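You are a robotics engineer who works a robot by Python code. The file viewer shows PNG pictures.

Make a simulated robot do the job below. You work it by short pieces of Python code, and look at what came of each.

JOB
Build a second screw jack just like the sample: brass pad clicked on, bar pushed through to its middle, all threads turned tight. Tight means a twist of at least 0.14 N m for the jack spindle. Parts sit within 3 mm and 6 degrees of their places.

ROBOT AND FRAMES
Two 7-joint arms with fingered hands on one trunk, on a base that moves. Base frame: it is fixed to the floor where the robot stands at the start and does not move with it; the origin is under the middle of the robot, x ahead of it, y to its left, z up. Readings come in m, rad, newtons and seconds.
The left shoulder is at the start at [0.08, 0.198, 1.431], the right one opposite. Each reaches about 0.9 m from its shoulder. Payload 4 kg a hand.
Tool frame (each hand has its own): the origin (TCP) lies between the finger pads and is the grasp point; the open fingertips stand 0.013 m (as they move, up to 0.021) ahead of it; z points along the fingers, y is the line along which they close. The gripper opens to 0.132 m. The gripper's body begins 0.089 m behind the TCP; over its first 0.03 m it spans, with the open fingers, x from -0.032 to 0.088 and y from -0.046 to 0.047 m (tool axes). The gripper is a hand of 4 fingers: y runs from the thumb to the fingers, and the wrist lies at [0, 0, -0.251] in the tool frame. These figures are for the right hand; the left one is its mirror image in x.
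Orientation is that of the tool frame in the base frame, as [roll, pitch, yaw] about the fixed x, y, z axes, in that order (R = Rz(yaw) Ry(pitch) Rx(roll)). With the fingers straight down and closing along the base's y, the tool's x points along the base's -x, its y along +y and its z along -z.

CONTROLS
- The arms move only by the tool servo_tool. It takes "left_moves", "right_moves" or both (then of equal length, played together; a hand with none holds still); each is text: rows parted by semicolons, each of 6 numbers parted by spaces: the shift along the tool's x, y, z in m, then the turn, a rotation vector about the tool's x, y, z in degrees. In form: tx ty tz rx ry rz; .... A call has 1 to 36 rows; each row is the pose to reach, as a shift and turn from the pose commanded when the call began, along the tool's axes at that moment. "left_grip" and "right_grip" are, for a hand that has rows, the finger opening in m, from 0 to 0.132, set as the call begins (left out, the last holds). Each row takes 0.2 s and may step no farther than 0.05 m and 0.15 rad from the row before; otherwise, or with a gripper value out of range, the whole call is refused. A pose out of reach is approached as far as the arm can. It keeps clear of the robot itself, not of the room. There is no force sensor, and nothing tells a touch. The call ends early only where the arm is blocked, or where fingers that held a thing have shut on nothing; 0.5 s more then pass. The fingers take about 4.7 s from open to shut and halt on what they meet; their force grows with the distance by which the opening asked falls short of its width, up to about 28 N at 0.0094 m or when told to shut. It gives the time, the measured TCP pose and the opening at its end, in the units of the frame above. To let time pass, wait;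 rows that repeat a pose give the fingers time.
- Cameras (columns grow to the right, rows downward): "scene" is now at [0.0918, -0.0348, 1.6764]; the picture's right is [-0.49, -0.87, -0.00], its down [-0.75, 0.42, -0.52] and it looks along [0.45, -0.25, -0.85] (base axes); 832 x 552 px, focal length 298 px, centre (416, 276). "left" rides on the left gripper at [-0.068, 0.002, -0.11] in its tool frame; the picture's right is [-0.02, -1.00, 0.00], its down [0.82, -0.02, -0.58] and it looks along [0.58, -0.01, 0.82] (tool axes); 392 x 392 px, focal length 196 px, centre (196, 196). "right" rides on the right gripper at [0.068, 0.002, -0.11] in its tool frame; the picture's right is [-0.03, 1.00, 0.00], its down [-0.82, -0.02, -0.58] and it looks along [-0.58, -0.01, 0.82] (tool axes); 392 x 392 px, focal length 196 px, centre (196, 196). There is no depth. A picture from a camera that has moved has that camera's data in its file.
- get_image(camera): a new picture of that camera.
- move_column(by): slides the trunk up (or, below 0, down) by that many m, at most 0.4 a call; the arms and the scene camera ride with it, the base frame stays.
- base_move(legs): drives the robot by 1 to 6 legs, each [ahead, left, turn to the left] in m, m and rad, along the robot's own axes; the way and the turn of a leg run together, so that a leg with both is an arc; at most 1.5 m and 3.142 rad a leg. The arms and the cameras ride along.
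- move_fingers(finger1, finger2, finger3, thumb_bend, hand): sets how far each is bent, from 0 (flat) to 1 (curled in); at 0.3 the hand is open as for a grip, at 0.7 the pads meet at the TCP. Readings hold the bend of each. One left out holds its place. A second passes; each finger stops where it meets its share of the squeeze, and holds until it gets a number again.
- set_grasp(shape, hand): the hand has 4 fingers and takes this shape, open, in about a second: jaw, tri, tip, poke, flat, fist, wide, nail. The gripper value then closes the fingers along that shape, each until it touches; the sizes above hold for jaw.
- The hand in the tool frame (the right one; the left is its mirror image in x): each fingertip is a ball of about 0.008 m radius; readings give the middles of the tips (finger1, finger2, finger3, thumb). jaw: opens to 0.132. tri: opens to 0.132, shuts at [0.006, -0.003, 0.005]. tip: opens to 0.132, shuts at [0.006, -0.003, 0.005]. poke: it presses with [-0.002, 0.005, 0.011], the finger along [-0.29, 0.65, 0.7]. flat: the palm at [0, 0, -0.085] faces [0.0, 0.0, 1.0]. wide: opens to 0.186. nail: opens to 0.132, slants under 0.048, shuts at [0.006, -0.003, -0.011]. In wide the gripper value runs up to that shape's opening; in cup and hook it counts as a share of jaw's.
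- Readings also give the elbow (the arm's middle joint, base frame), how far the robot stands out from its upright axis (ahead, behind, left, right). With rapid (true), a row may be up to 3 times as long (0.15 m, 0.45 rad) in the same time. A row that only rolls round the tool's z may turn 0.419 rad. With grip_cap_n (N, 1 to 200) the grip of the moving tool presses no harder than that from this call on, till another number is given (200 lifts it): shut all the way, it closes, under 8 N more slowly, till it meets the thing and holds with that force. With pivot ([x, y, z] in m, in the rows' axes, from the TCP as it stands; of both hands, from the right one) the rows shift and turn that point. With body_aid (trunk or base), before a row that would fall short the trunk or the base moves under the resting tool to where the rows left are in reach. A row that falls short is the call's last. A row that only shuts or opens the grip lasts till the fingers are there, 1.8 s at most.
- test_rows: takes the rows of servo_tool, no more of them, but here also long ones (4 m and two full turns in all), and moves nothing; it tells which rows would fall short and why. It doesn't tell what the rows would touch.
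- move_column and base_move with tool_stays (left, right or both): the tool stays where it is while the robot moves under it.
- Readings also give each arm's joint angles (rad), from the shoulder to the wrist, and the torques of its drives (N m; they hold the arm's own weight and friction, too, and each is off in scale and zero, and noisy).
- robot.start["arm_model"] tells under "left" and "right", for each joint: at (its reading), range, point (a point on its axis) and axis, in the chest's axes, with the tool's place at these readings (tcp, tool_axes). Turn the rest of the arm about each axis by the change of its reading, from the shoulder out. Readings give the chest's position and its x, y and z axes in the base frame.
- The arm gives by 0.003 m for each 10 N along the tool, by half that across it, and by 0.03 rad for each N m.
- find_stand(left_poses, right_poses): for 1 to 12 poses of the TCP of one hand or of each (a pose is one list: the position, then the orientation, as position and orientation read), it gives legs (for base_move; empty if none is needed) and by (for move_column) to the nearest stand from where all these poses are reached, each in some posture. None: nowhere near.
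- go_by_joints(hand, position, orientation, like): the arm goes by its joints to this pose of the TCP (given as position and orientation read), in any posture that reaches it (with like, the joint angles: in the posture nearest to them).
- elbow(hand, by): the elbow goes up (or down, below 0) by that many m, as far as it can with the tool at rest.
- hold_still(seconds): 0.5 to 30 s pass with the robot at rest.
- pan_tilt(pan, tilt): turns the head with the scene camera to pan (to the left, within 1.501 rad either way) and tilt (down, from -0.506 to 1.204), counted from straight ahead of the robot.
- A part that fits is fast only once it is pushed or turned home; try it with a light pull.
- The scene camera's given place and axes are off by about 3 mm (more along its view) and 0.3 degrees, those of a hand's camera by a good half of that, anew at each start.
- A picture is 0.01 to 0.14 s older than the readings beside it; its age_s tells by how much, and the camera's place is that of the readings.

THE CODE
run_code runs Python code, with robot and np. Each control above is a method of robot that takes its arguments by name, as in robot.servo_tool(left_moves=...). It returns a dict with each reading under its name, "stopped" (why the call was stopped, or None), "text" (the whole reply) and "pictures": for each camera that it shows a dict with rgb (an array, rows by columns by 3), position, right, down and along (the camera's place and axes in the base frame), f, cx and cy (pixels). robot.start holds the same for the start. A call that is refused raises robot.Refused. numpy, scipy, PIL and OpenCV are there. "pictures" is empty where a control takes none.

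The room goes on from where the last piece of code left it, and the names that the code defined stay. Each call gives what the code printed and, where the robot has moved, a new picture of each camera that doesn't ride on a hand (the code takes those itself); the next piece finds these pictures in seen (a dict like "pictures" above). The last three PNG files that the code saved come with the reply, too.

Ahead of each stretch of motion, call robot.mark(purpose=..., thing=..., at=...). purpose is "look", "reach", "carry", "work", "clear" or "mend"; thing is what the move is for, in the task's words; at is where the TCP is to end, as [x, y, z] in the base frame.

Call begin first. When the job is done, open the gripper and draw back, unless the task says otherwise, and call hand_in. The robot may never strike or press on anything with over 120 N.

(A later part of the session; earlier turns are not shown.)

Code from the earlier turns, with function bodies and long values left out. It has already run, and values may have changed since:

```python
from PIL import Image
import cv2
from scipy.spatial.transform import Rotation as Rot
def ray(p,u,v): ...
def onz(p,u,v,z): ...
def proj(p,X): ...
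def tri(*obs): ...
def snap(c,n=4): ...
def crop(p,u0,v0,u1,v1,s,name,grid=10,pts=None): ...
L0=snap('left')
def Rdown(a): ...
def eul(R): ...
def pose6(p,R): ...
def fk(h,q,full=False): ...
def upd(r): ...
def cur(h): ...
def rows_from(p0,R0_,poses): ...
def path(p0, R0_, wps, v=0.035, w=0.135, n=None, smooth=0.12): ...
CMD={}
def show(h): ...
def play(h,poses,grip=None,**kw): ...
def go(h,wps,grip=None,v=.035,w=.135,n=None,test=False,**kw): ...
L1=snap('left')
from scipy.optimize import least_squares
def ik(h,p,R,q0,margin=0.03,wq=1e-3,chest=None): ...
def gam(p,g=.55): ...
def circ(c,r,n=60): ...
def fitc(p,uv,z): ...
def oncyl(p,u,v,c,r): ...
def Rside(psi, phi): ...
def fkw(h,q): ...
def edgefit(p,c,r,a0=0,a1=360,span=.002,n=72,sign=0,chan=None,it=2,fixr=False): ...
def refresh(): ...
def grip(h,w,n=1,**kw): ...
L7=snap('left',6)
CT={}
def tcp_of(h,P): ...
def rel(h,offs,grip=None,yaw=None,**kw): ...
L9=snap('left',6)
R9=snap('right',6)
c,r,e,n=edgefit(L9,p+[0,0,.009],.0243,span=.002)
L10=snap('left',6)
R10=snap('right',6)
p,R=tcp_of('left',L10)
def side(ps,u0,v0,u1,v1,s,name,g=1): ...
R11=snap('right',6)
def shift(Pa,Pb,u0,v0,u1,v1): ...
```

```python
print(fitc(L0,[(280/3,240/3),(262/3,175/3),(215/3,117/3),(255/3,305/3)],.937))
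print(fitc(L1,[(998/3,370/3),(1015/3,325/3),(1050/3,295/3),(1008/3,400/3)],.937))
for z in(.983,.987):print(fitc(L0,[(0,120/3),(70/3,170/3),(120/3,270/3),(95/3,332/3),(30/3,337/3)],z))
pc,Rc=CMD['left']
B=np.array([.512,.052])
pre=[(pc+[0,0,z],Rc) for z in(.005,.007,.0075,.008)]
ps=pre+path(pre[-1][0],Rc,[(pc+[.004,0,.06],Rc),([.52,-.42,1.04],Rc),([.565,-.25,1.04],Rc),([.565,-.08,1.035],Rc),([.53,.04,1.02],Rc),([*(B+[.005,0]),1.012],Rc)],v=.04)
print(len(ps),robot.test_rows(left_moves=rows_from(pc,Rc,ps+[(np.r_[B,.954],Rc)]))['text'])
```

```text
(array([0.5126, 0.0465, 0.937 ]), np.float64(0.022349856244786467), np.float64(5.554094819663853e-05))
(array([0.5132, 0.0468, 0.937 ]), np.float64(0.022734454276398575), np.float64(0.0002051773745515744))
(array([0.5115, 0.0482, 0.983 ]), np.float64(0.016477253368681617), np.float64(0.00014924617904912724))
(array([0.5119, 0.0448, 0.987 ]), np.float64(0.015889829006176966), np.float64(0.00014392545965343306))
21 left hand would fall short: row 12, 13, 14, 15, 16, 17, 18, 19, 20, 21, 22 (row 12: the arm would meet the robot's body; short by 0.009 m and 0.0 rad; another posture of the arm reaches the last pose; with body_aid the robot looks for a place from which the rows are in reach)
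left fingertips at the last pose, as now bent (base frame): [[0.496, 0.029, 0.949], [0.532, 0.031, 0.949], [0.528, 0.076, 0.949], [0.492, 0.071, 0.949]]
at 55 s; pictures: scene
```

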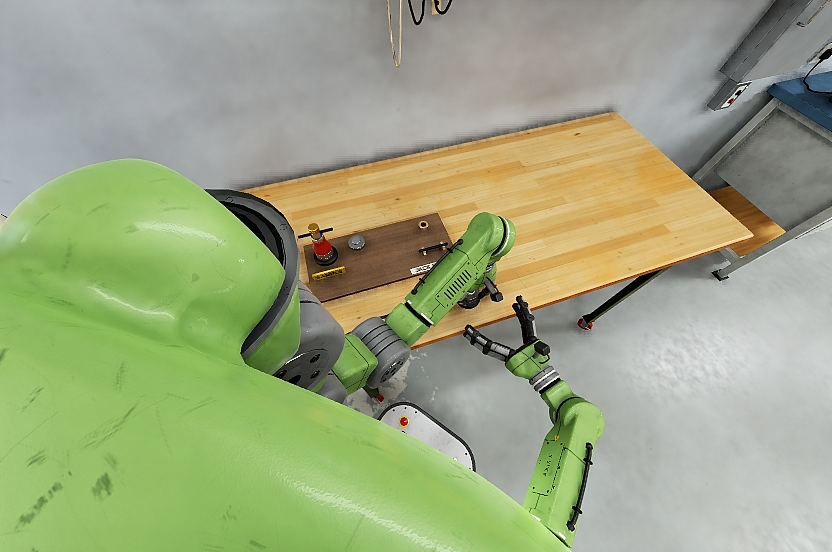

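```python
B=np.array([.512,.047])
print([np.round(p,3).tolist() for p,R in ps[9:14]])
def tr(h,wps):
    pc,Rc=CMD.get(h) or cur(h)
    return robot.test_rows(**{h+'_moves':rows_from(pc,Rc,[(np.array(p,float),R) for p,R in wps])})['text'].split('\n')[0][:330]
for x in(.58,.61,.63):
  for z in(1.0,1.02):
    print(x,z,tr('left',[(pc+[0,0,.06],Rc),([.56,-.42,z],Rc),([x,-.3,z],Rc),([x,-.2,z],Rc),([x,-.1,z],Rc),([x-.01,0,z],Rc),([.56,.047,z],Rc),([.53,.047,z],Rc),([*B,z],Rc),([*B,.954],Rc)]))
print(tr('left',[(pc+[0,0,.06],Rc),([.56,-.42,1.],Rc),([.62,-.3,1.],Rc),([.62,-.1,1.],Rc),([.61,0,1.],Rc),([.58,.047,.96],Rc),([.55,.047,.956],Rc),([.53,.047,.956],Rc),([*B,.954],Rc)]))
print('spindle',tr('left',[(pc+[0,0,.06],Rc),([.49,-.38,1.02],Rc),([.486,-.35,1.02],Rc),([.486,-.35,.96],Rc)]))
print('top',tr('left',[(pc+[0,0,z],Rc) for z in(.06,.08,.1,.11,.12,.13,.14,.15)]))
```

```text
[[0.544, -0.33, 1.04], [0.554, -0.292, 1.04], [0.562, -0.254, 1.04], [0.565, -0.215, 1.039], [0.565, -0.175, 1.038]]
0.58 1.0 left hand would fall short: row 5 (row 5: the arm would meet the robot's body; short by 0.073 m and 0.0 rad; another posture of the arm reaches the last pose; with body_aid the robot looks for a place from which the rows are in reach)
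0.58 1.02 left hand would fall short: row 4, 5, 6, 7, 8, 9, 10 (row 4: the arm would meet the robot's body; short by 0.013 m and 0.0 rad; another posture of the arm reaches the last pose; with body_aid the robot looks for a place from which the rows are in reach)
0.61 1.0 every row is in reach
0.61 1.02 every row is in reach
0.63 1.0 every row is in reach
0.63 1.02 every row is in reach
every row is in reach
spindle every row is in reach
top every row is in reach
at 55 s; pictures: scene
```

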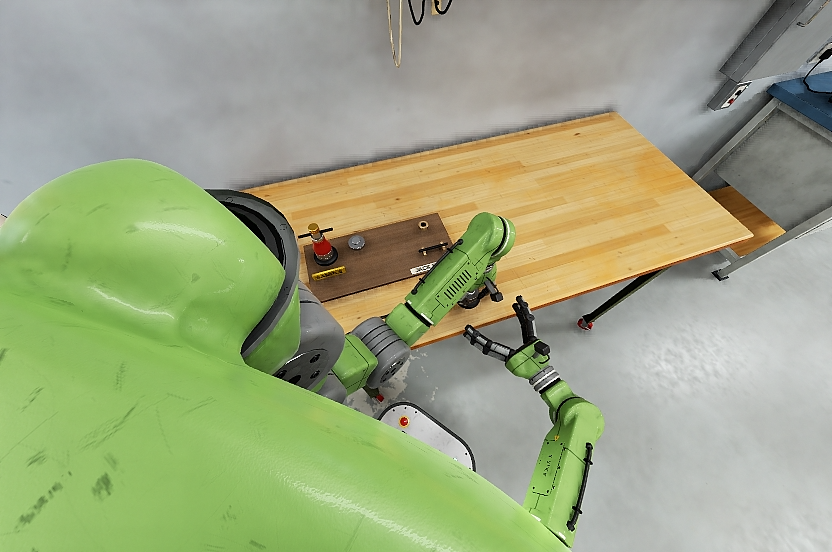

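```python
robot.mark(purpose='clear',thing='tall spacer on the foot',at=[.475,-.472,1.01])
pc,Rc=CMD['left']
rel('left',[[0,0,.005],[0,0,.007],[0,0,.0075]],grip=.064)
robot.mark(purpose='reach',thing='red body of the jack',at=[*B,.954])
W=[([.473,-.472,1.008],Rc),([.55,-.43,1.018],Rc),([.612,-.3,1.015],Rc),([.617,-.1,1.015],Rc),([.595,0,1.015],Rc),([.555,.04,1.013],Rc),([.525,.047,1.008],Rc)]
go('left',W,v=.04,test=True)
go('left',W,v=.04)
def handcam(h,P,pose=None):
    p,R=pose if pose is not None else cur(h);C=R@CT[h][1];q=dict(P)
    q.update(position=p+R@CT[h][0],right=C[:,0],down=C[:,1],along=C[:,2],tcp=(p,R),raw=P);return q
L12=handcam('left',snap('left',6));print(L12['position']-L12['raw']['position'])
R12=snap('right',6)
crop(L12,0,0,392,392,3,'a.png',20,pts=np.r_[circ([*B,.985],.016),circ([*B,.937],.024)])
crop(R12,30,20,250,210,6,'b.png',10)
```

```text
left t 56.2 p [ 0.4703 -0.4729  0.9669] az 4.9 z [-0.0019 -0.0008 -1.    ] w 0.0605 
  q [-0.199, -0.185, 0.764, 1.346, 2.168, 2.489, 1.834] tau [-0.71, 9.7, 11.0, 6.14, 0.09, 0.07, -0.05] 
  bend [0.51, 0.52, 0.52, 0.52] tips [[-0.018, 0.0384, 0.0051], [0.018, 0.0379, 0.0048], [0.0183, -0.038, 0.005], [-0.0198, -0.0381, 0.0051]] elbow [0.3515, -0.1957, 1.1468] stopped None
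  err mm [-1.2 -0.2 -0.6] deg [-0.0437  0.1112 -0.1298]
18 every row is in reach
left fingertips at the last pose, as now bent (base frame): [[0.511, 0.006, 1.002], [0.546, 0.01, 1.002], [0.54, 0.086, 1.002], [0.503, 0.083, 1.002]]
left t 61.0 p [0.5262 0.0485 1.0086] az 4.9 z [-0.0018 -0.0028 -1.    ] w 0.064 
  q [1.611, -0.932, 1.354, 1.478, 2.197, 2.447, 0.056] tau [-0.73, 3.52, 10.91, 6.55, 0.01, 0.04, -0.11] 
  bend [0.5, 0.51, 0.51, 0.51] tips [[-0.0177, 0.0412, 0.0044], [0.0178, 0.0404, 0.0054], [0.0178, -0.0395, 0.004], [-0.0177, -0.0404, 0.0042]] elbow [0.2877, -0.1372, 1.1947] stopped None
  err mm [1.2 1.5 0.6] deg [-0.1579  0.1014 -0.1297]
[ 0.0014 -0.001   0.002 ]
at 61 s; pictures: scene, a.png, b.png
```

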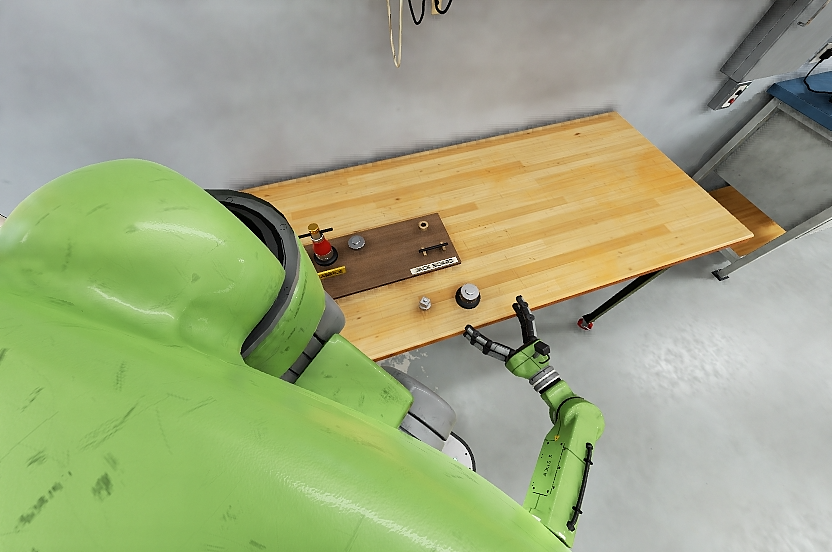

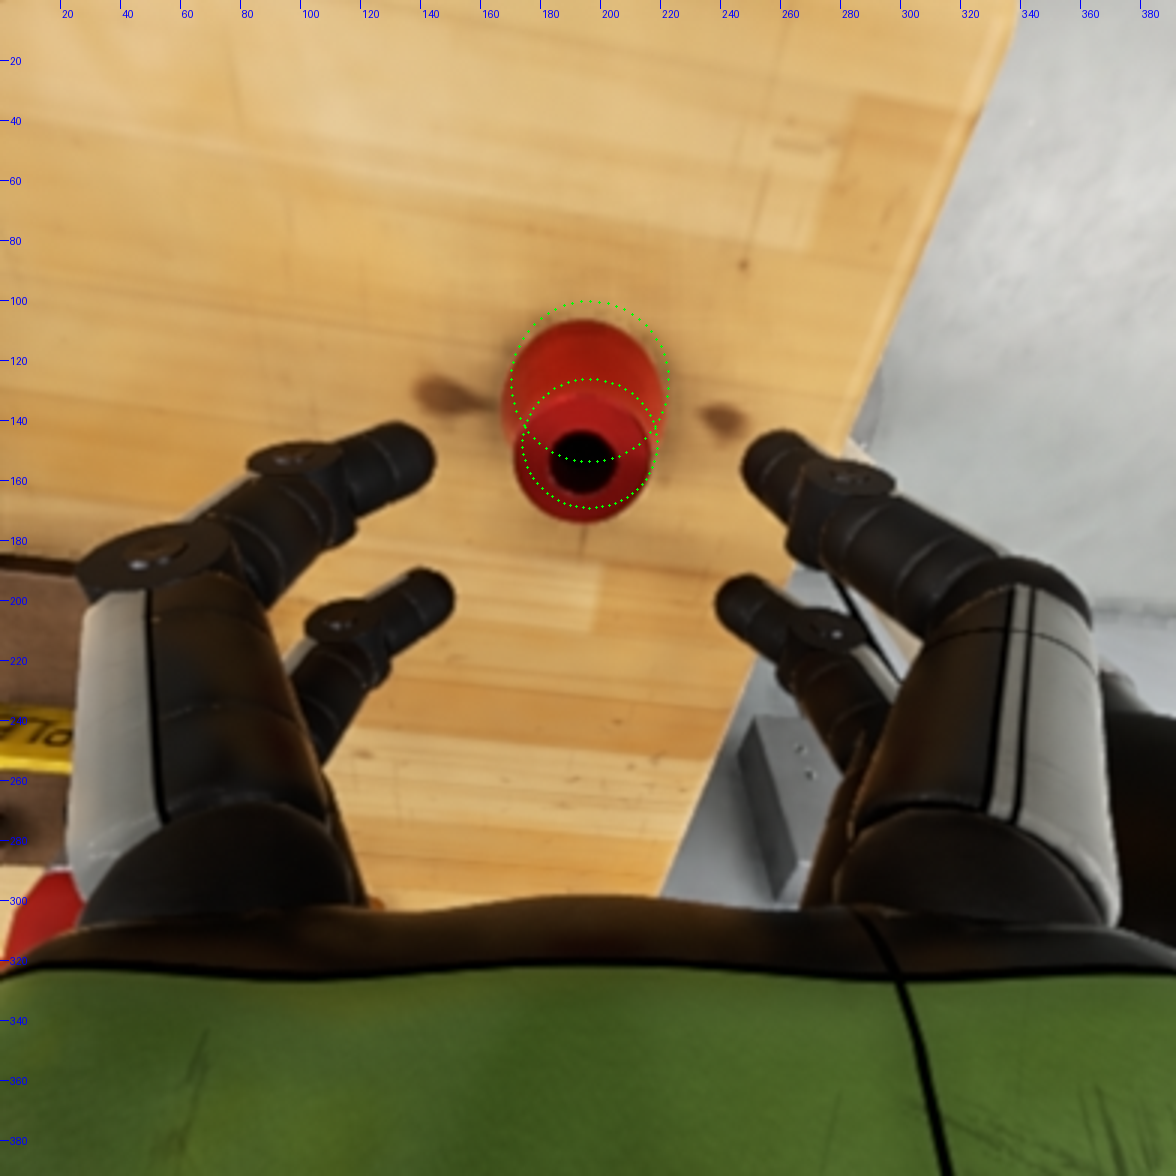

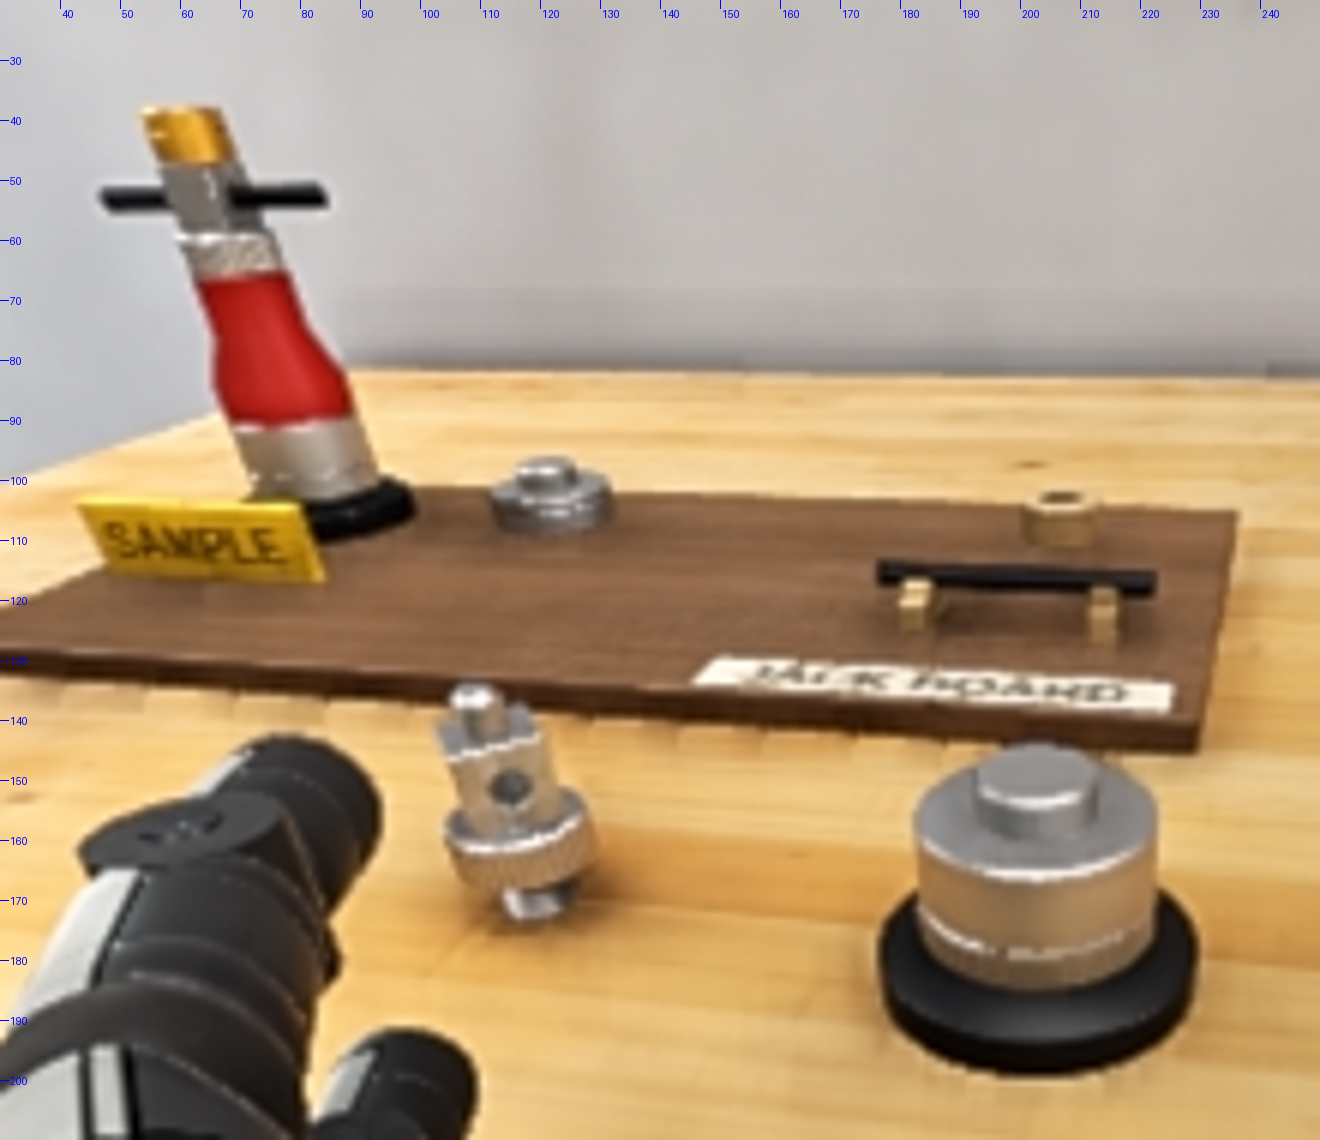

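```python
for z in(.983,.985,.987):
    c,r,e=fitc(L12,[(171,153),(217.5,153),(194,174.5),(194,131)],z);print(edgefit(L12,c,r,a0=-80,a1=90,span=.0015),edgefit(L12,c,.0078,span=.0015))
c,r,e=fitc(L12,[(175,114),(194,106),(214,114)],.937);print(edgefit(L12,c,r,a0=110,a1=260,span=.0015))
c,r,e=fitc(L12,[(171,153),(217.5,153),(194,174.5),(194,131)],.985);c=edgefit(L12,c,.0078,span=.0015)[0]
Bc=c[:2]-[.0012,0]-[.0008,.001];print(Bc)
pc,Rc=CMD['left']
go('left',[([*Bc,.998],Rc),([*Bc,.9535],Rc)],v=.018)
L13=handcam('left',snap('left',6))
for z in(.983,.985,.987):print(edgefit(L13,[*c[:2],z],.016,span=.003))
crop(L13,100,110,300,270,6,'a.png',10,pts=np.r_[circ([*c[:2],.985],.016),circ([*c[:2],.937],.023)])
```

```text
(array([0.5167, 0.0455, 0.983 ]), np.float64(0.016967422720690017), np.float64(8.608570198501142e-05), 72) (array([0.5169, 0.0457, 0.983 ]), np.float64(0.008270428117511762), np.float64(0.0001214092147027784), 72)
(array([0.5158, 0.0455, 0.985 ]), np.float64(0.016726370931564077), np.float64(8.716649456767464e-05), 72) (array([0.5161, 0.0456, 0.985 ]), np.float64(0.008150479940275353), np.float64(0.00011793634907718547), 72)
(array([0.515 , 0.0454, 0.987 ]), np.float64(0.01646639112514733), np.float64(7.973727710895023e-05), 72) (array([0.5152, 0.0455, 0.987 ]), np.float64(0.00802589442947073), np.float64(9.671298688157613e-05), 72)
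(array([0.5167, 0.0455, 0.937 ]), np.float64(0.023774096085556), np.float64(0.00010496346536551134), 72)
[0.5141 0.0446]
left t 62.5 p [0.5155 0.044  0.9554] az 4.8 z [ 0.0039  0.0009 -1.    ] w 0.064 
  q [1.625, -0.869, 1.138, 1.529, 2.335, 2.25, 0.18] tau [-0.12, 1.6, 6.96, 5.01, 0.03, 0.21, -0.17] 
  bend [0.51, 0.51, 0.51, 0.51] tips [[-0.018, 0.0397, 0.0048], [0.0178, 0.0404, 0.0054], [0.0178, -0.0395, 0.004], [-0.0177, -0.0404, 0.0042]] elbow [0.2741, -0.1432, 1.1712] stopped None
  err mm [ 1.427  -0.6132  1.9   ] deg [ 0.0533 -0.2255 -0.2444]
(array([0.5179, 0.0451, 0.983 ]), np.float64(0.017222428600664273), np.float64(0.00010120410434671587), 72)
(array([0.517, 0.045, 0.985]), np.float64(0.016229754964005312), np.float64(0.00022926284481741485), 71)
(array([0.5153, 0.0448, 0.987 ]), np.float64(0.01581322330506121), np.float64(0.00024593611029591345), 71)
at 62 s; pictures: scene, a.png
```

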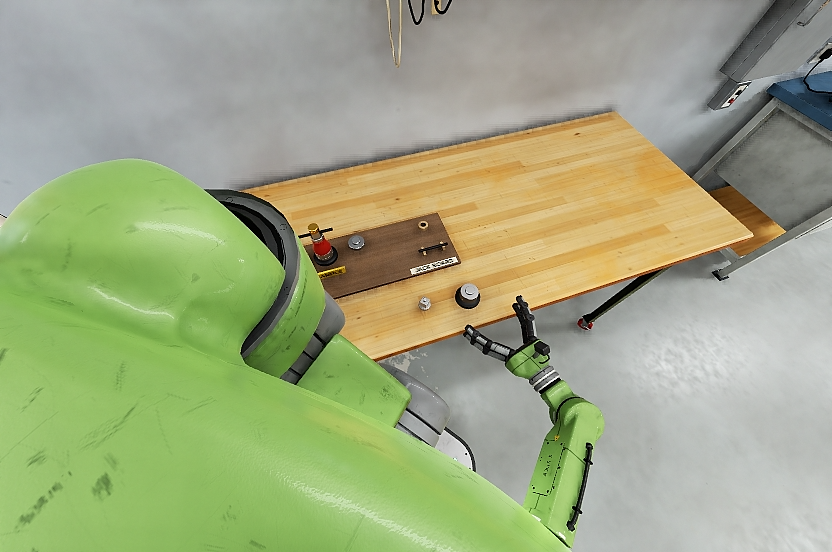

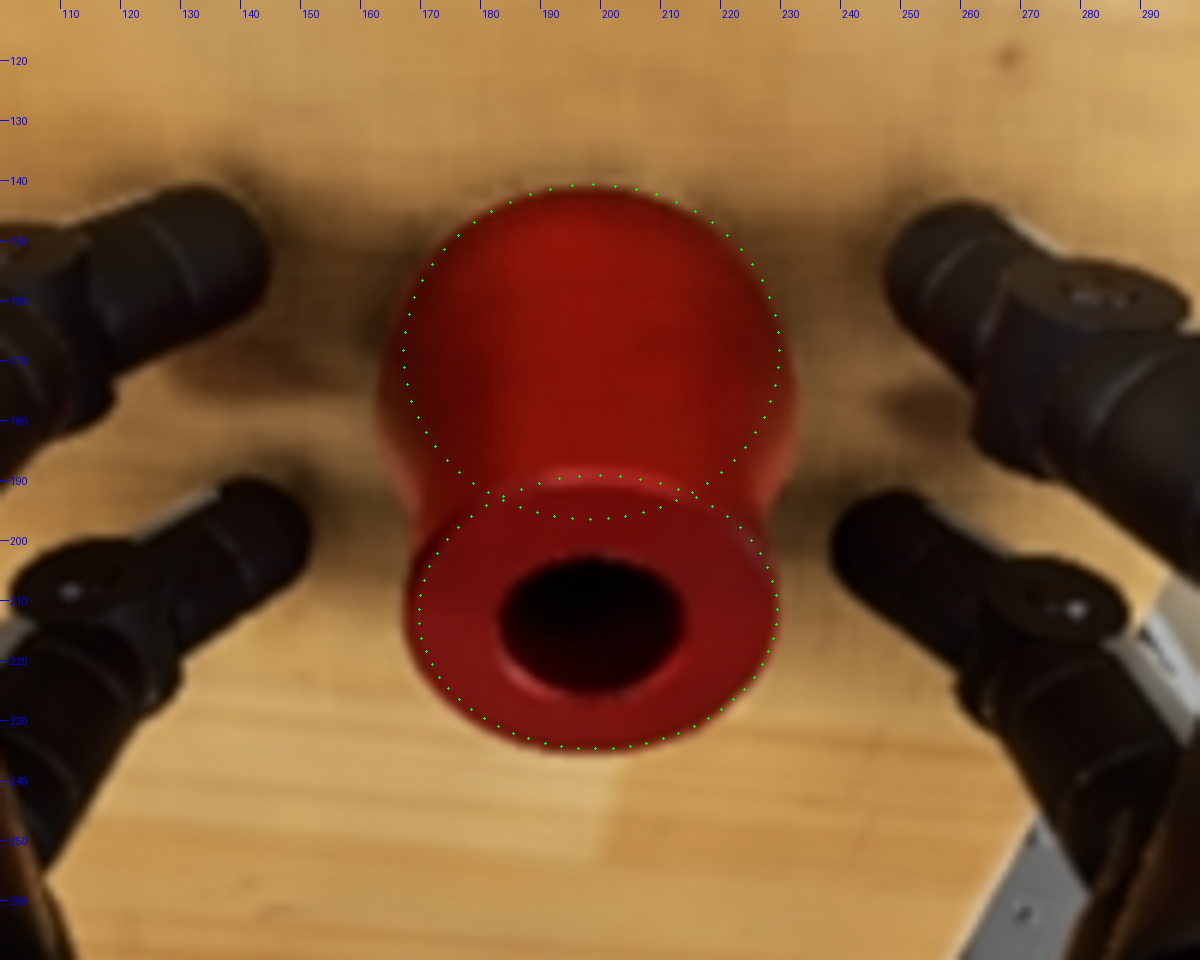

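```python
grip('left',0.022,grip_cap_n=22)
L14=handcam('left',snap('left',4))
robot.mark(purpose='carry',thing='red body onto the spacer',at=[.4705,-.473,.993])
pc,Rc=CMD['left']
W=[([*Bc,.99],Rc),([.555,.04,1.012],Rc),([.595,0,1.015],Rc),([.617,-.1,1.015],Rc),([.612,-.3,1.02],Rc),([.555,-.435,1.025],Rc),([.485,-.47,1.022],Rc),([.4715,-.4727,1.007],Rc)]
go('left',W,v=.036,test=True)
crop(L14,100,110,300,270,6,'a.png',10)
```

```text
left t 63.9 p [0.5147 0.0435 0.9524] az 4.7 z [ 0.0009  0.0007 -1.    ] w 0.0345 
  q [1.625, -0.869, 1.136, 1.527, 2.335, 2.248, 0.178] tau [-0.47, 2.01, 8.21, 5.57, -0.01, 0.11, -0.09] 
  bend [0.62, 0.62, 0.62, 0.6] tips [[-0.018, 0.0223, 0.0028], [0.0184, 0.0219, 0.0039], [0.018, -0.0224, 0.0028], [-0.019, -0.0212, 0.004]] elbow [0.2741, -0.1432, 1.1712] stopped None
  err mm [ 0.627  -1.1132 -1.1   ] deg [ 0.0387 -0.0542 -0.3017]
21 every row is in reach
left fingertips at the last pose, as now bent (base frame): [[0.454, -0.496, 1.004], [0.49, -0.493, 1.003], [0.486, -0.449, 1.004], [0.45, -0.453, 1.003]]
at 64 s; pictures: scene, a.png
```

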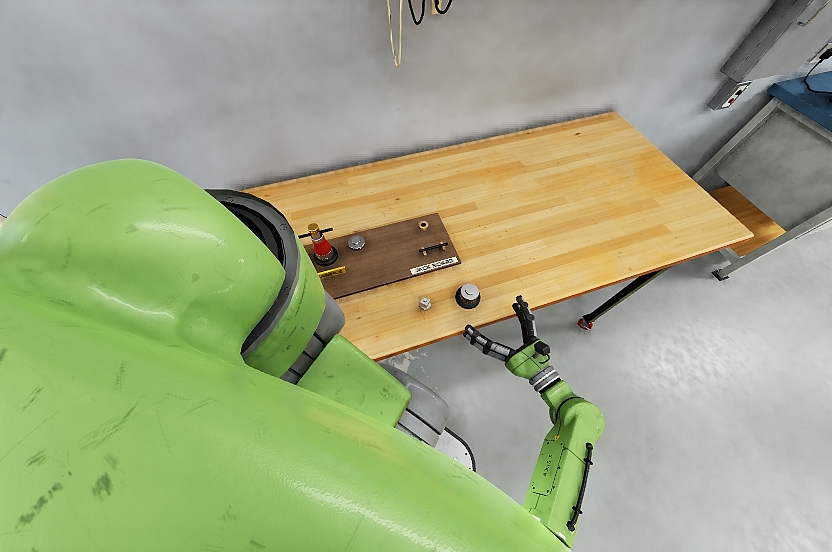

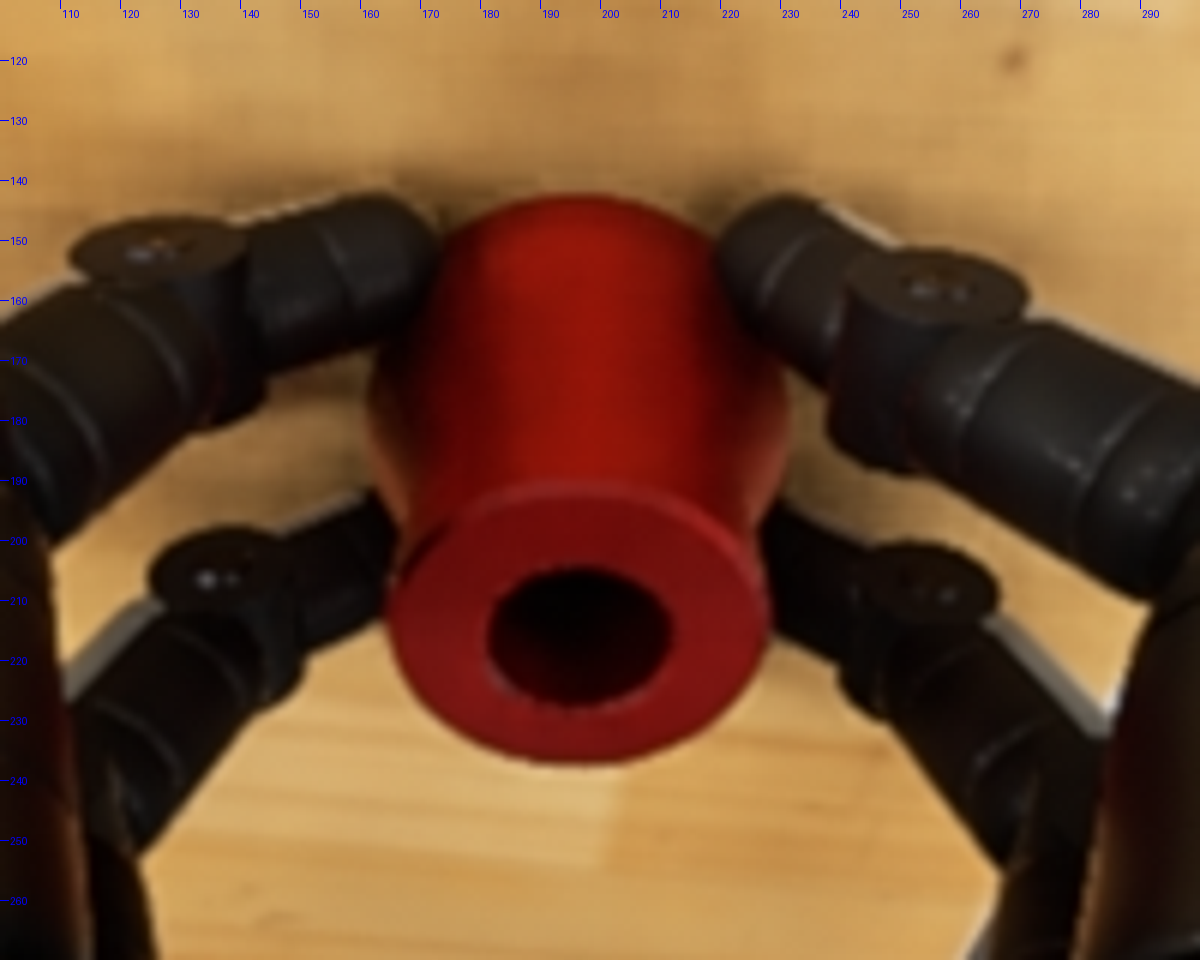

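```python
go('left',W,v=.036)
L15=handcam('left',snap('left',6));R15=snap('right',6);p,R=cur('left')
print('body bottom',edgefit(L15,p+[.001,0,-.016],.0238,a0=145,a1=225,fixr=True,chan=[1,-1,0]),'top',edgefit(L15,p+[.001,0,.032],.0167,a0=-70,a1=80,chan=[1,-1,0]))
print('spacer top',edgefit(L15,[p[0]+.001,p[1],.976],.024,a0=140,a1=230,fixr=True),'foot',edgefit(L15,[p[0]+.001,p[1],.937],.034,a0=140,a1=230,fixr=True,span=.003))
c=p+[.0012,0,0]
crop(gam(L15,.7),130,95,260,240,7,'a.png',10,pts=np.r_[circ(c-[0,0,.016],.024),circ([*c[:2],.976],.024),circ([*c[:2],.937],.034),circ(c+[0,0,.032],.0167)])
crop(gam(R15,.7),140,80,260,205,8,'b.png',10)
```

```text
left t 68.7 p [ 0.4709 -0.4736  1.0062] az 4.8 z [-0.002  -0.0006 -1.    ] w 0.0344 
  q [-0.202, -0.241, 0.955, 1.278, 2.044, 2.641, 1.716] tau [0.09, 10.85, 13.6, 7.48, 0.07, 0.08, -0.11] 
  bend [0.62, 0.62, 0.62, 0.6] tips [[-0.018, 0.0223, 0.0028], [0.0184, 0.0219, 0.0039], [0.0182, -0.0216, 0.0046], [-0.019, -0.0212, 0.004]] elbow [0.3523, -0.2034, 1.1699] stopped None
  err mm [-0.6 -0.9 -0.8] deg [-0.033   0.1122 -0.2444]
body bottom (array([ 0.4716, -0.4739,  0.9902]), 0.0238, np.float64(9.523904178823303e-05), 72) top (array([ 0.4717, -0.4739,  1.0382]), np.float64(0.01563234822656928), np.float64(0.00012504208549005916), 72)
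spacer top (array([ 0.4743, -0.4737,  0.976 ]), 0.024, np.float64(7.987799149223283e-05), 72) foot (array([ 0.4732, -0.4738,  0.937 ]), 0.034, np.float64(9.604780910898308e-06), 72)
at 69 s; pictures: scene, a.png, b.png
```

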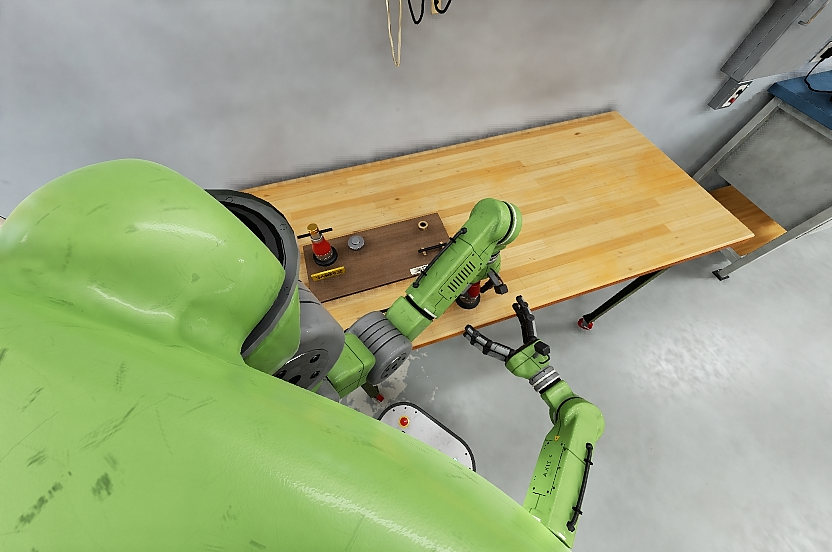

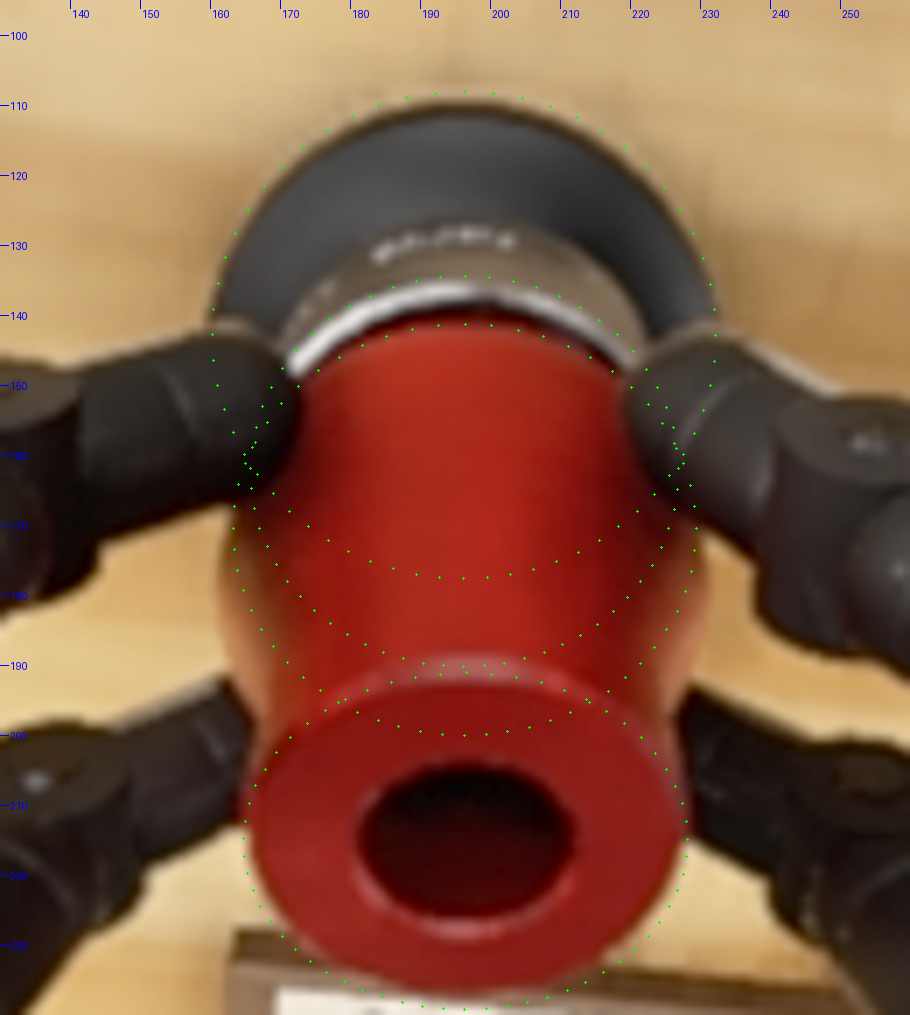

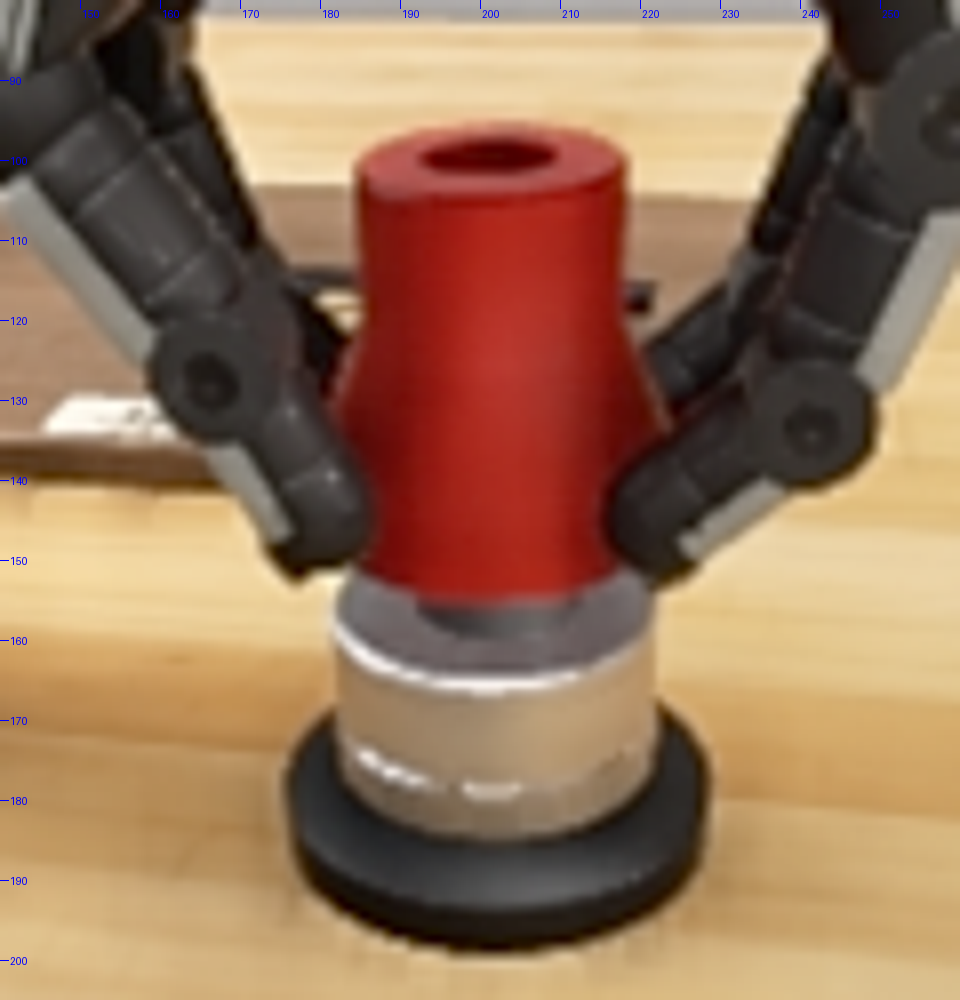

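```python
rel('left',[[.0011,0,z] for z in(-.002,-.005,-.008,-.012,-.016,-.020)])
L16=handcam('left',snap('left',6));R16=snap('right',6);p,R=cur('left')
c=p+[.0012,0,0]
crop(gam(L16,.7),130,95,260,240,7,'a.png',10,pts=np.r_[circ([*c[:2],.976],.024),circ([*c[:2],.937],.034),circ(c+[0,0,.032],.0167)])
crop(gam(R16,.7),140,80,260,205,8,'b.png',10)
print(edgefit(L16,c+[0,0,.032],.008,span=.0015))
```

```text
left t 70.4 p [ 0.4717 -0.4742  0.992 ] az 4.8 z [ 0.0025 -0.0064 -1.    ] w 0.0342 
  q [-0.197, -0.209, 0.874, 1.304, 2.1, 2.574, 1.766] tau [-0.22, 7.57, 9.05, 4.32, 0.1, -0.2, -0.09] 
  bend [0.62, 0.62, 0.62, 0.6] tips [[-0.018, 0.0223, 0.0028], [0.018, 0.0217, 0.0032], [0.0183, -0.0224, 0.0031], [-0.019, -0.0212, 0.004]] elbow [0.3559, -0.2048, 1.1588] stopped None
  err mm [-0.9 -1.5  5. ] deg [-0.3665 -0.1465 -0.1875]
(array([ 0.4726, -0.4743,  1.024 ]), np.float64(0.008091757451240626), np.float64(6.874341342368896e-05), 72)
at 70 s; pictures: scene, a.png, b.png
```

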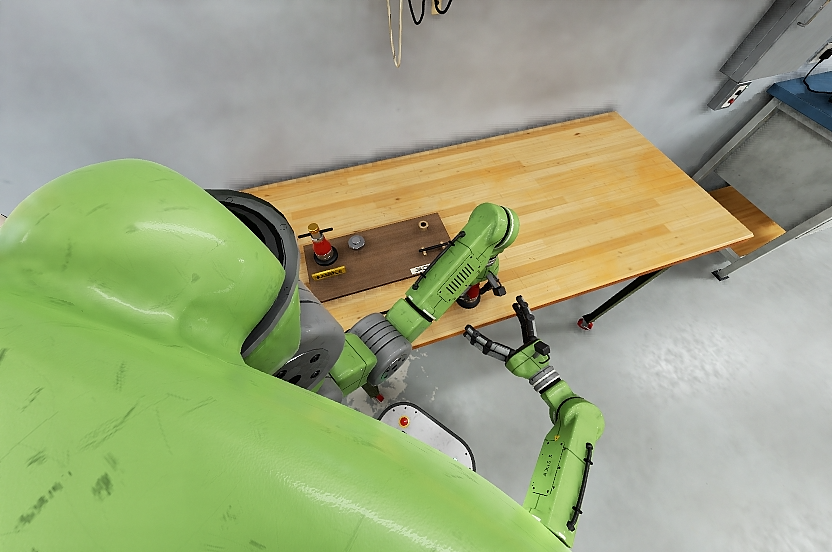

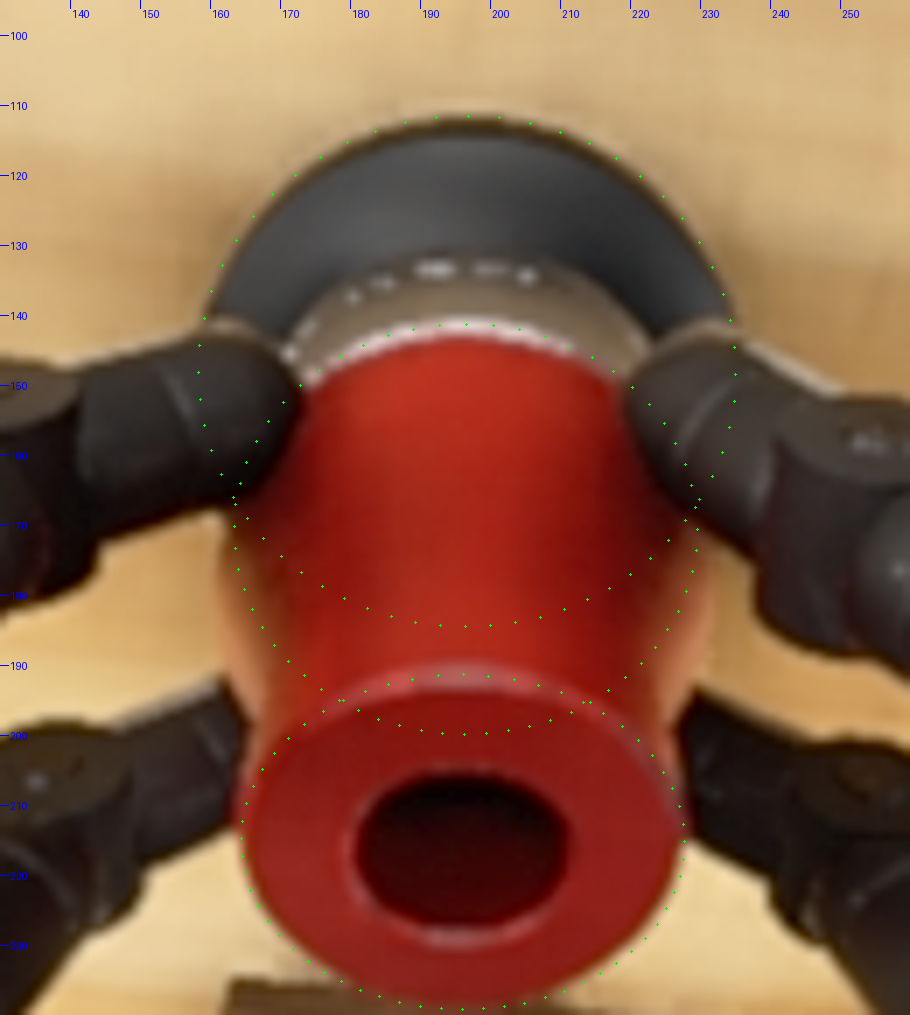

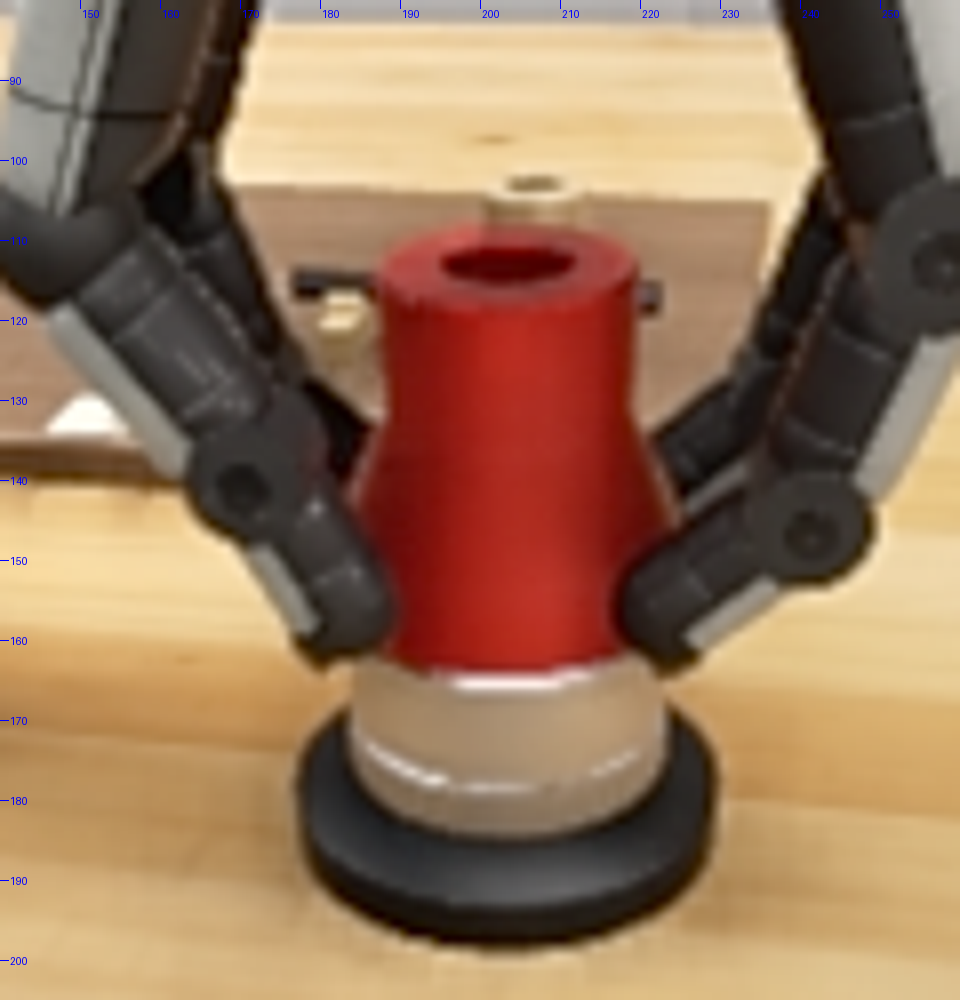

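```python
L7h=handcam('left',L7,(np.array([0.4991,-0.467,1.0033]),Rdown(4.7)))
J=np.array([.4728,-.4739])
def adjust(P,obs,wt=.3,wr=3.):
    # refine a picture's pose on known points: obs = [(X,(u,v))]
    def mk(x):
        q=dict(P);Rr=Rot.from_rotvec(x[3:]).as_matrix();q['position']=P['position']+x[:3]
        for k in('right','down','along'):q[k]=Rr@P[k]
        return q
    s=least_squares(lambda x:np.r_[np.concatenate([proj(mk(x),X)-uv for X,uv in obs]),x[:3]*1000*wt*.2,x[3:]*57.3*wr*.3],np.zeros(6),x_scale=[.001]*3+[.003]*3)
    print('adj',s.x[:3]*1000,np.degrees(s.x[3:]),s.fun[:-6].round(1));return mk(s.x)
R12a=adjust(R12,[([*J,.984],(202.6,148.8)),([*J,.945],(202.9,178.7)),([.7405,-.2317,.968],(121.2,97.6))])
print('pin top',tri((L7h,359,171.5),(R12a,109,135.7)))
print('hole',tri((L7h,340.5,151),(R12a,114.8,151.2)))
print('c1',tri((L7h,334.7,163),(R12a,104.6,146.5)),'c2',tri((L7h,363.3,148.5),(R12a,119.6,142.6)))
for z in(.98,.985):
    C=np.array([onz(L7h,u,v,z) for u,v in[(334.7,163),(363.3,148.5),(367.3,170),(339.7,182)]]);print(C,C.mean(0),np.linalg.norm(C-np.roll(C,1,0),axis=1),[np.degrees(np.arctan2(*(d[1::-1]))) for d in C-np.roll(C,1,0)])
crop(R12,95,128,140,178,20,'a.png',5)
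```

```text
adj [ 5.5519 -1.9522 -5.6039] [-0.0515 -0.0699  1.1418] [ 0.2  0.5  0.  -0.6 -0.3  0.1]
pin top (array([ 0.4859, -0.3521,  0.9882]), [np.float64(0.0008390088181250705), np.float64(0.0008390088181249937)])
hole (array([ 0.4782, -0.359 ,  0.9711]), [np.float64(0.0005045925347613643), np.float64(0.0005045925347611806)])
c1 (array([ 0.488 , -0.3472,  0.969 ]), [np.float64(0.007223085195575349), np.float64(0.007223085195575352)]) c2 (array([ 0.4681, -0.3708,  0.992 ]), [np.float64(0.006806501684466138), np.float64(0.006806501684466301)])
[[ 0.4846 -0.365   0.98  ]
 [ 0.4718 -0.3505  0.98  ]
 [ 0.4876 -0.3373  0.98  ]
 [ 0.4999 -0.3526  0.98  ]] [ 0.486  -0.3513  0.98  ] [0.0197 0.0194 0.0207 0.0197] [np.float64(-140.95205686544475), np.float64(131.71891829332472), np.float64(39.92542552698302), np.float64(-51.10379073495973)]
[[ 0.4827 -0.3691  0.985 ]
 [ 0.4702 -0.3552  0.985 ]
 [ 0.4855 -0.3424  0.985 ]
 [ 0.4974 -0.3571  0.985 ]] [ 0.4839 -0.356   0.985 ] [0.019  0.0186 0.0199 0.0189] [np.float64(-140.9520568654446), np.float64(131.71891829332478), np.float64(39.92542552698297), np.float64(-51.10379073495988)]
at 70 s; pictures: a.png
```

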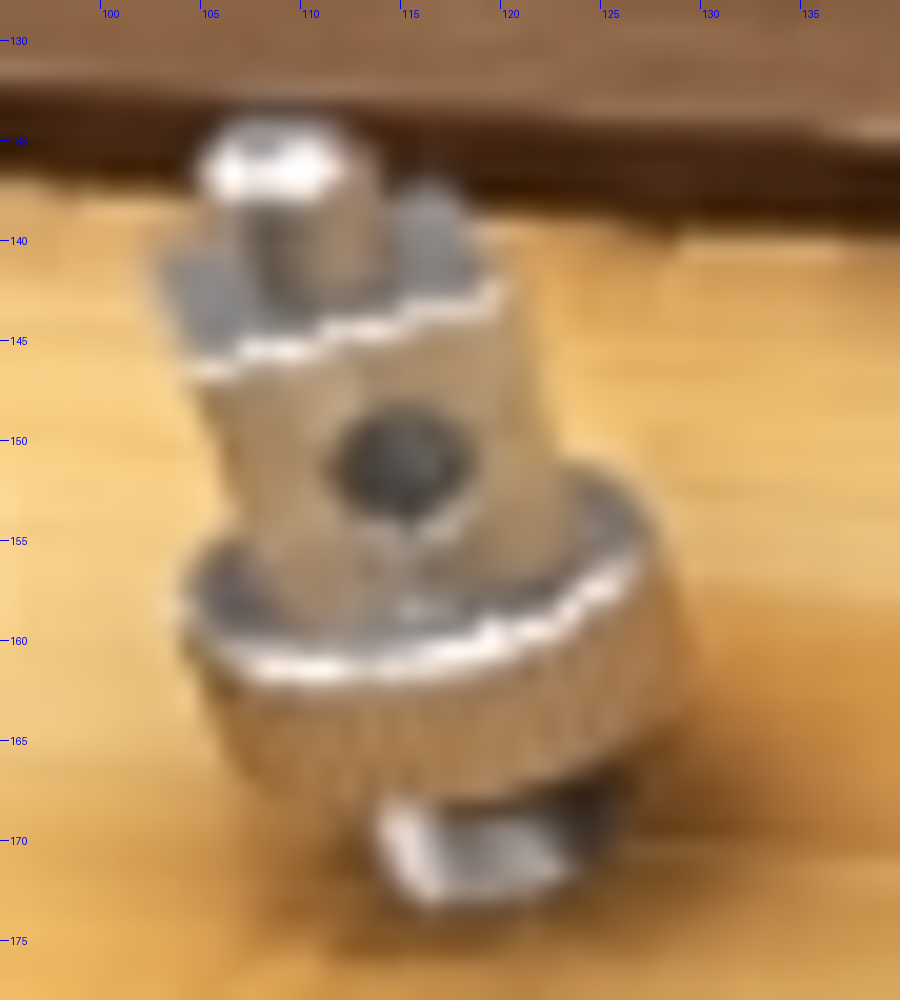

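```python
robot.mark(purpose='clear',thing='red body on the spacer',at=[.473,-.473,1.045])
rel('left',[[-.0005,-.0005,.003],[-.0005,-.0005,.005]])
r=upd(robot.set_grasp(shape='tri',hand='left'));show('left')
SP=np.array([.486,-.3515])
robot.mark(purpose='reach',thing='jack spindle',at=[*SP,.976])
W=[([.476,-.472,1.045],Rdown(8)),([.49,-.42,1.048],Rdown(22)),([.49,-.365,1.035],Rdown(38)),([.488,-.35,1.012],Rdown(40))]
go('left',W,v=.02,test=True)
```

```text
left t 71.3 p [ 0.4722 -0.4741  0.9926] az 4.7 z [-0.      0.0004 -1.    ] w 0.0341 
  q [-0.199, -0.216, 0.888, 1.299, 2.086, 2.592, 1.752] tau [-0.17, 10.05, 11.67, 6.74, 0.18, -0.11, -0.12] 
  bend [0.62, 0.62, 0.62, 0.6] tips [[-0.018, 0.0223, 0.0028], [0.0181, 0.0225, 0.0045], [0.0183, -0.0224, 0.0031], [-0.019, -0.0212, 0.004]] elbow [0.3516, -0.2015, 1.1617] stopped None
  err mm [ 0.1 -0.9  0.6] deg [ 0.0233  0.002  -0.3017]
left t 72.2 p [ 0.4717 -0.4752  0.9913] az 4.7 z [-0.      0.0004 -1.    ] w 0.1227 
  q [-0.199, -0.215, 0.881, 1.302, 2.091, 2.585, 1.758] tau [-0.91, 9.88, 11.86, 6.36, -0.04, 0.06, -0.09] 
  bend [0.33, 0.33, 0.32, 0.33] tips [[-0.0183, 0.0693, 0.0064], [0.0184, 0.0696, 0.0065], [0.0187, -0.0693, 0.0068], [-0.0186, -0.0719, 0.0067]] elbow [0.3497, -0.2019, 1.1592] stopped None
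11 every row is in reach
left fingertips at the last pose, as now bent (base frame): [[0.52, -0.417, 1.006], [0.547, -0.394, 1.006], [0.455, -0.283, 1.005], [0.427, -0.306, 1.005]]
at 72 s; pictures: scene
```

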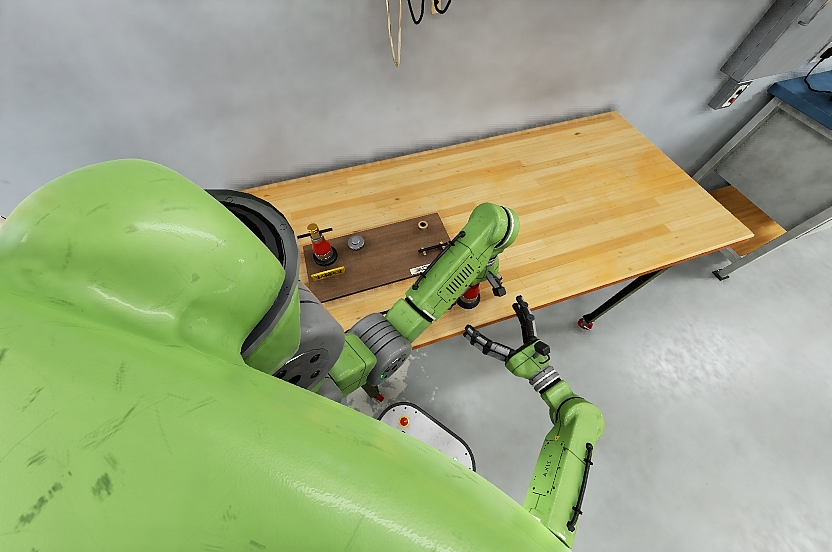

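```python
go('left',W,v=.018,grip=.046)
L17=handcam('left',snap('left',6));R17=snap('right',6)
crop(L17,0,0,392,392,3,'a.png',20,pts=np.r_[circ([*SP,.961],.016),circ([*SP,.988],.0045)])
crop(R17,0,0,392,392,3,'b.png',20)
```

```text
left t 75.3 p [ 0.4862 -0.3511  1.0105] az 39.6 z [ 0.0038 -0.0015 -1.    ] w 0.0452 
  q [0.017, -0.792, 1.3, 1.435, 2.145, 2.513, 2.208] tau [-0.52, 4.96, 11.34, 5.9, 0.06, 0.08, -0.22] 
  bend [0.56, 0.56, 0.56, 0.56] tips [[-0.018, 0.0299, 0.0049], [0.0187, 0.0312, 0.005], [0.0172, -0.0309, 0.0047], [-0.0176, -0.0309, 0.0047]] elbow [0.3091, -0.1081, 1.187] stopped None
  err mm [-1.8 -1.1 -1.5] deg [-0.0847 -0.2198 -0.3515]
at 75 s; pictures: scene, a.png, b.png
```

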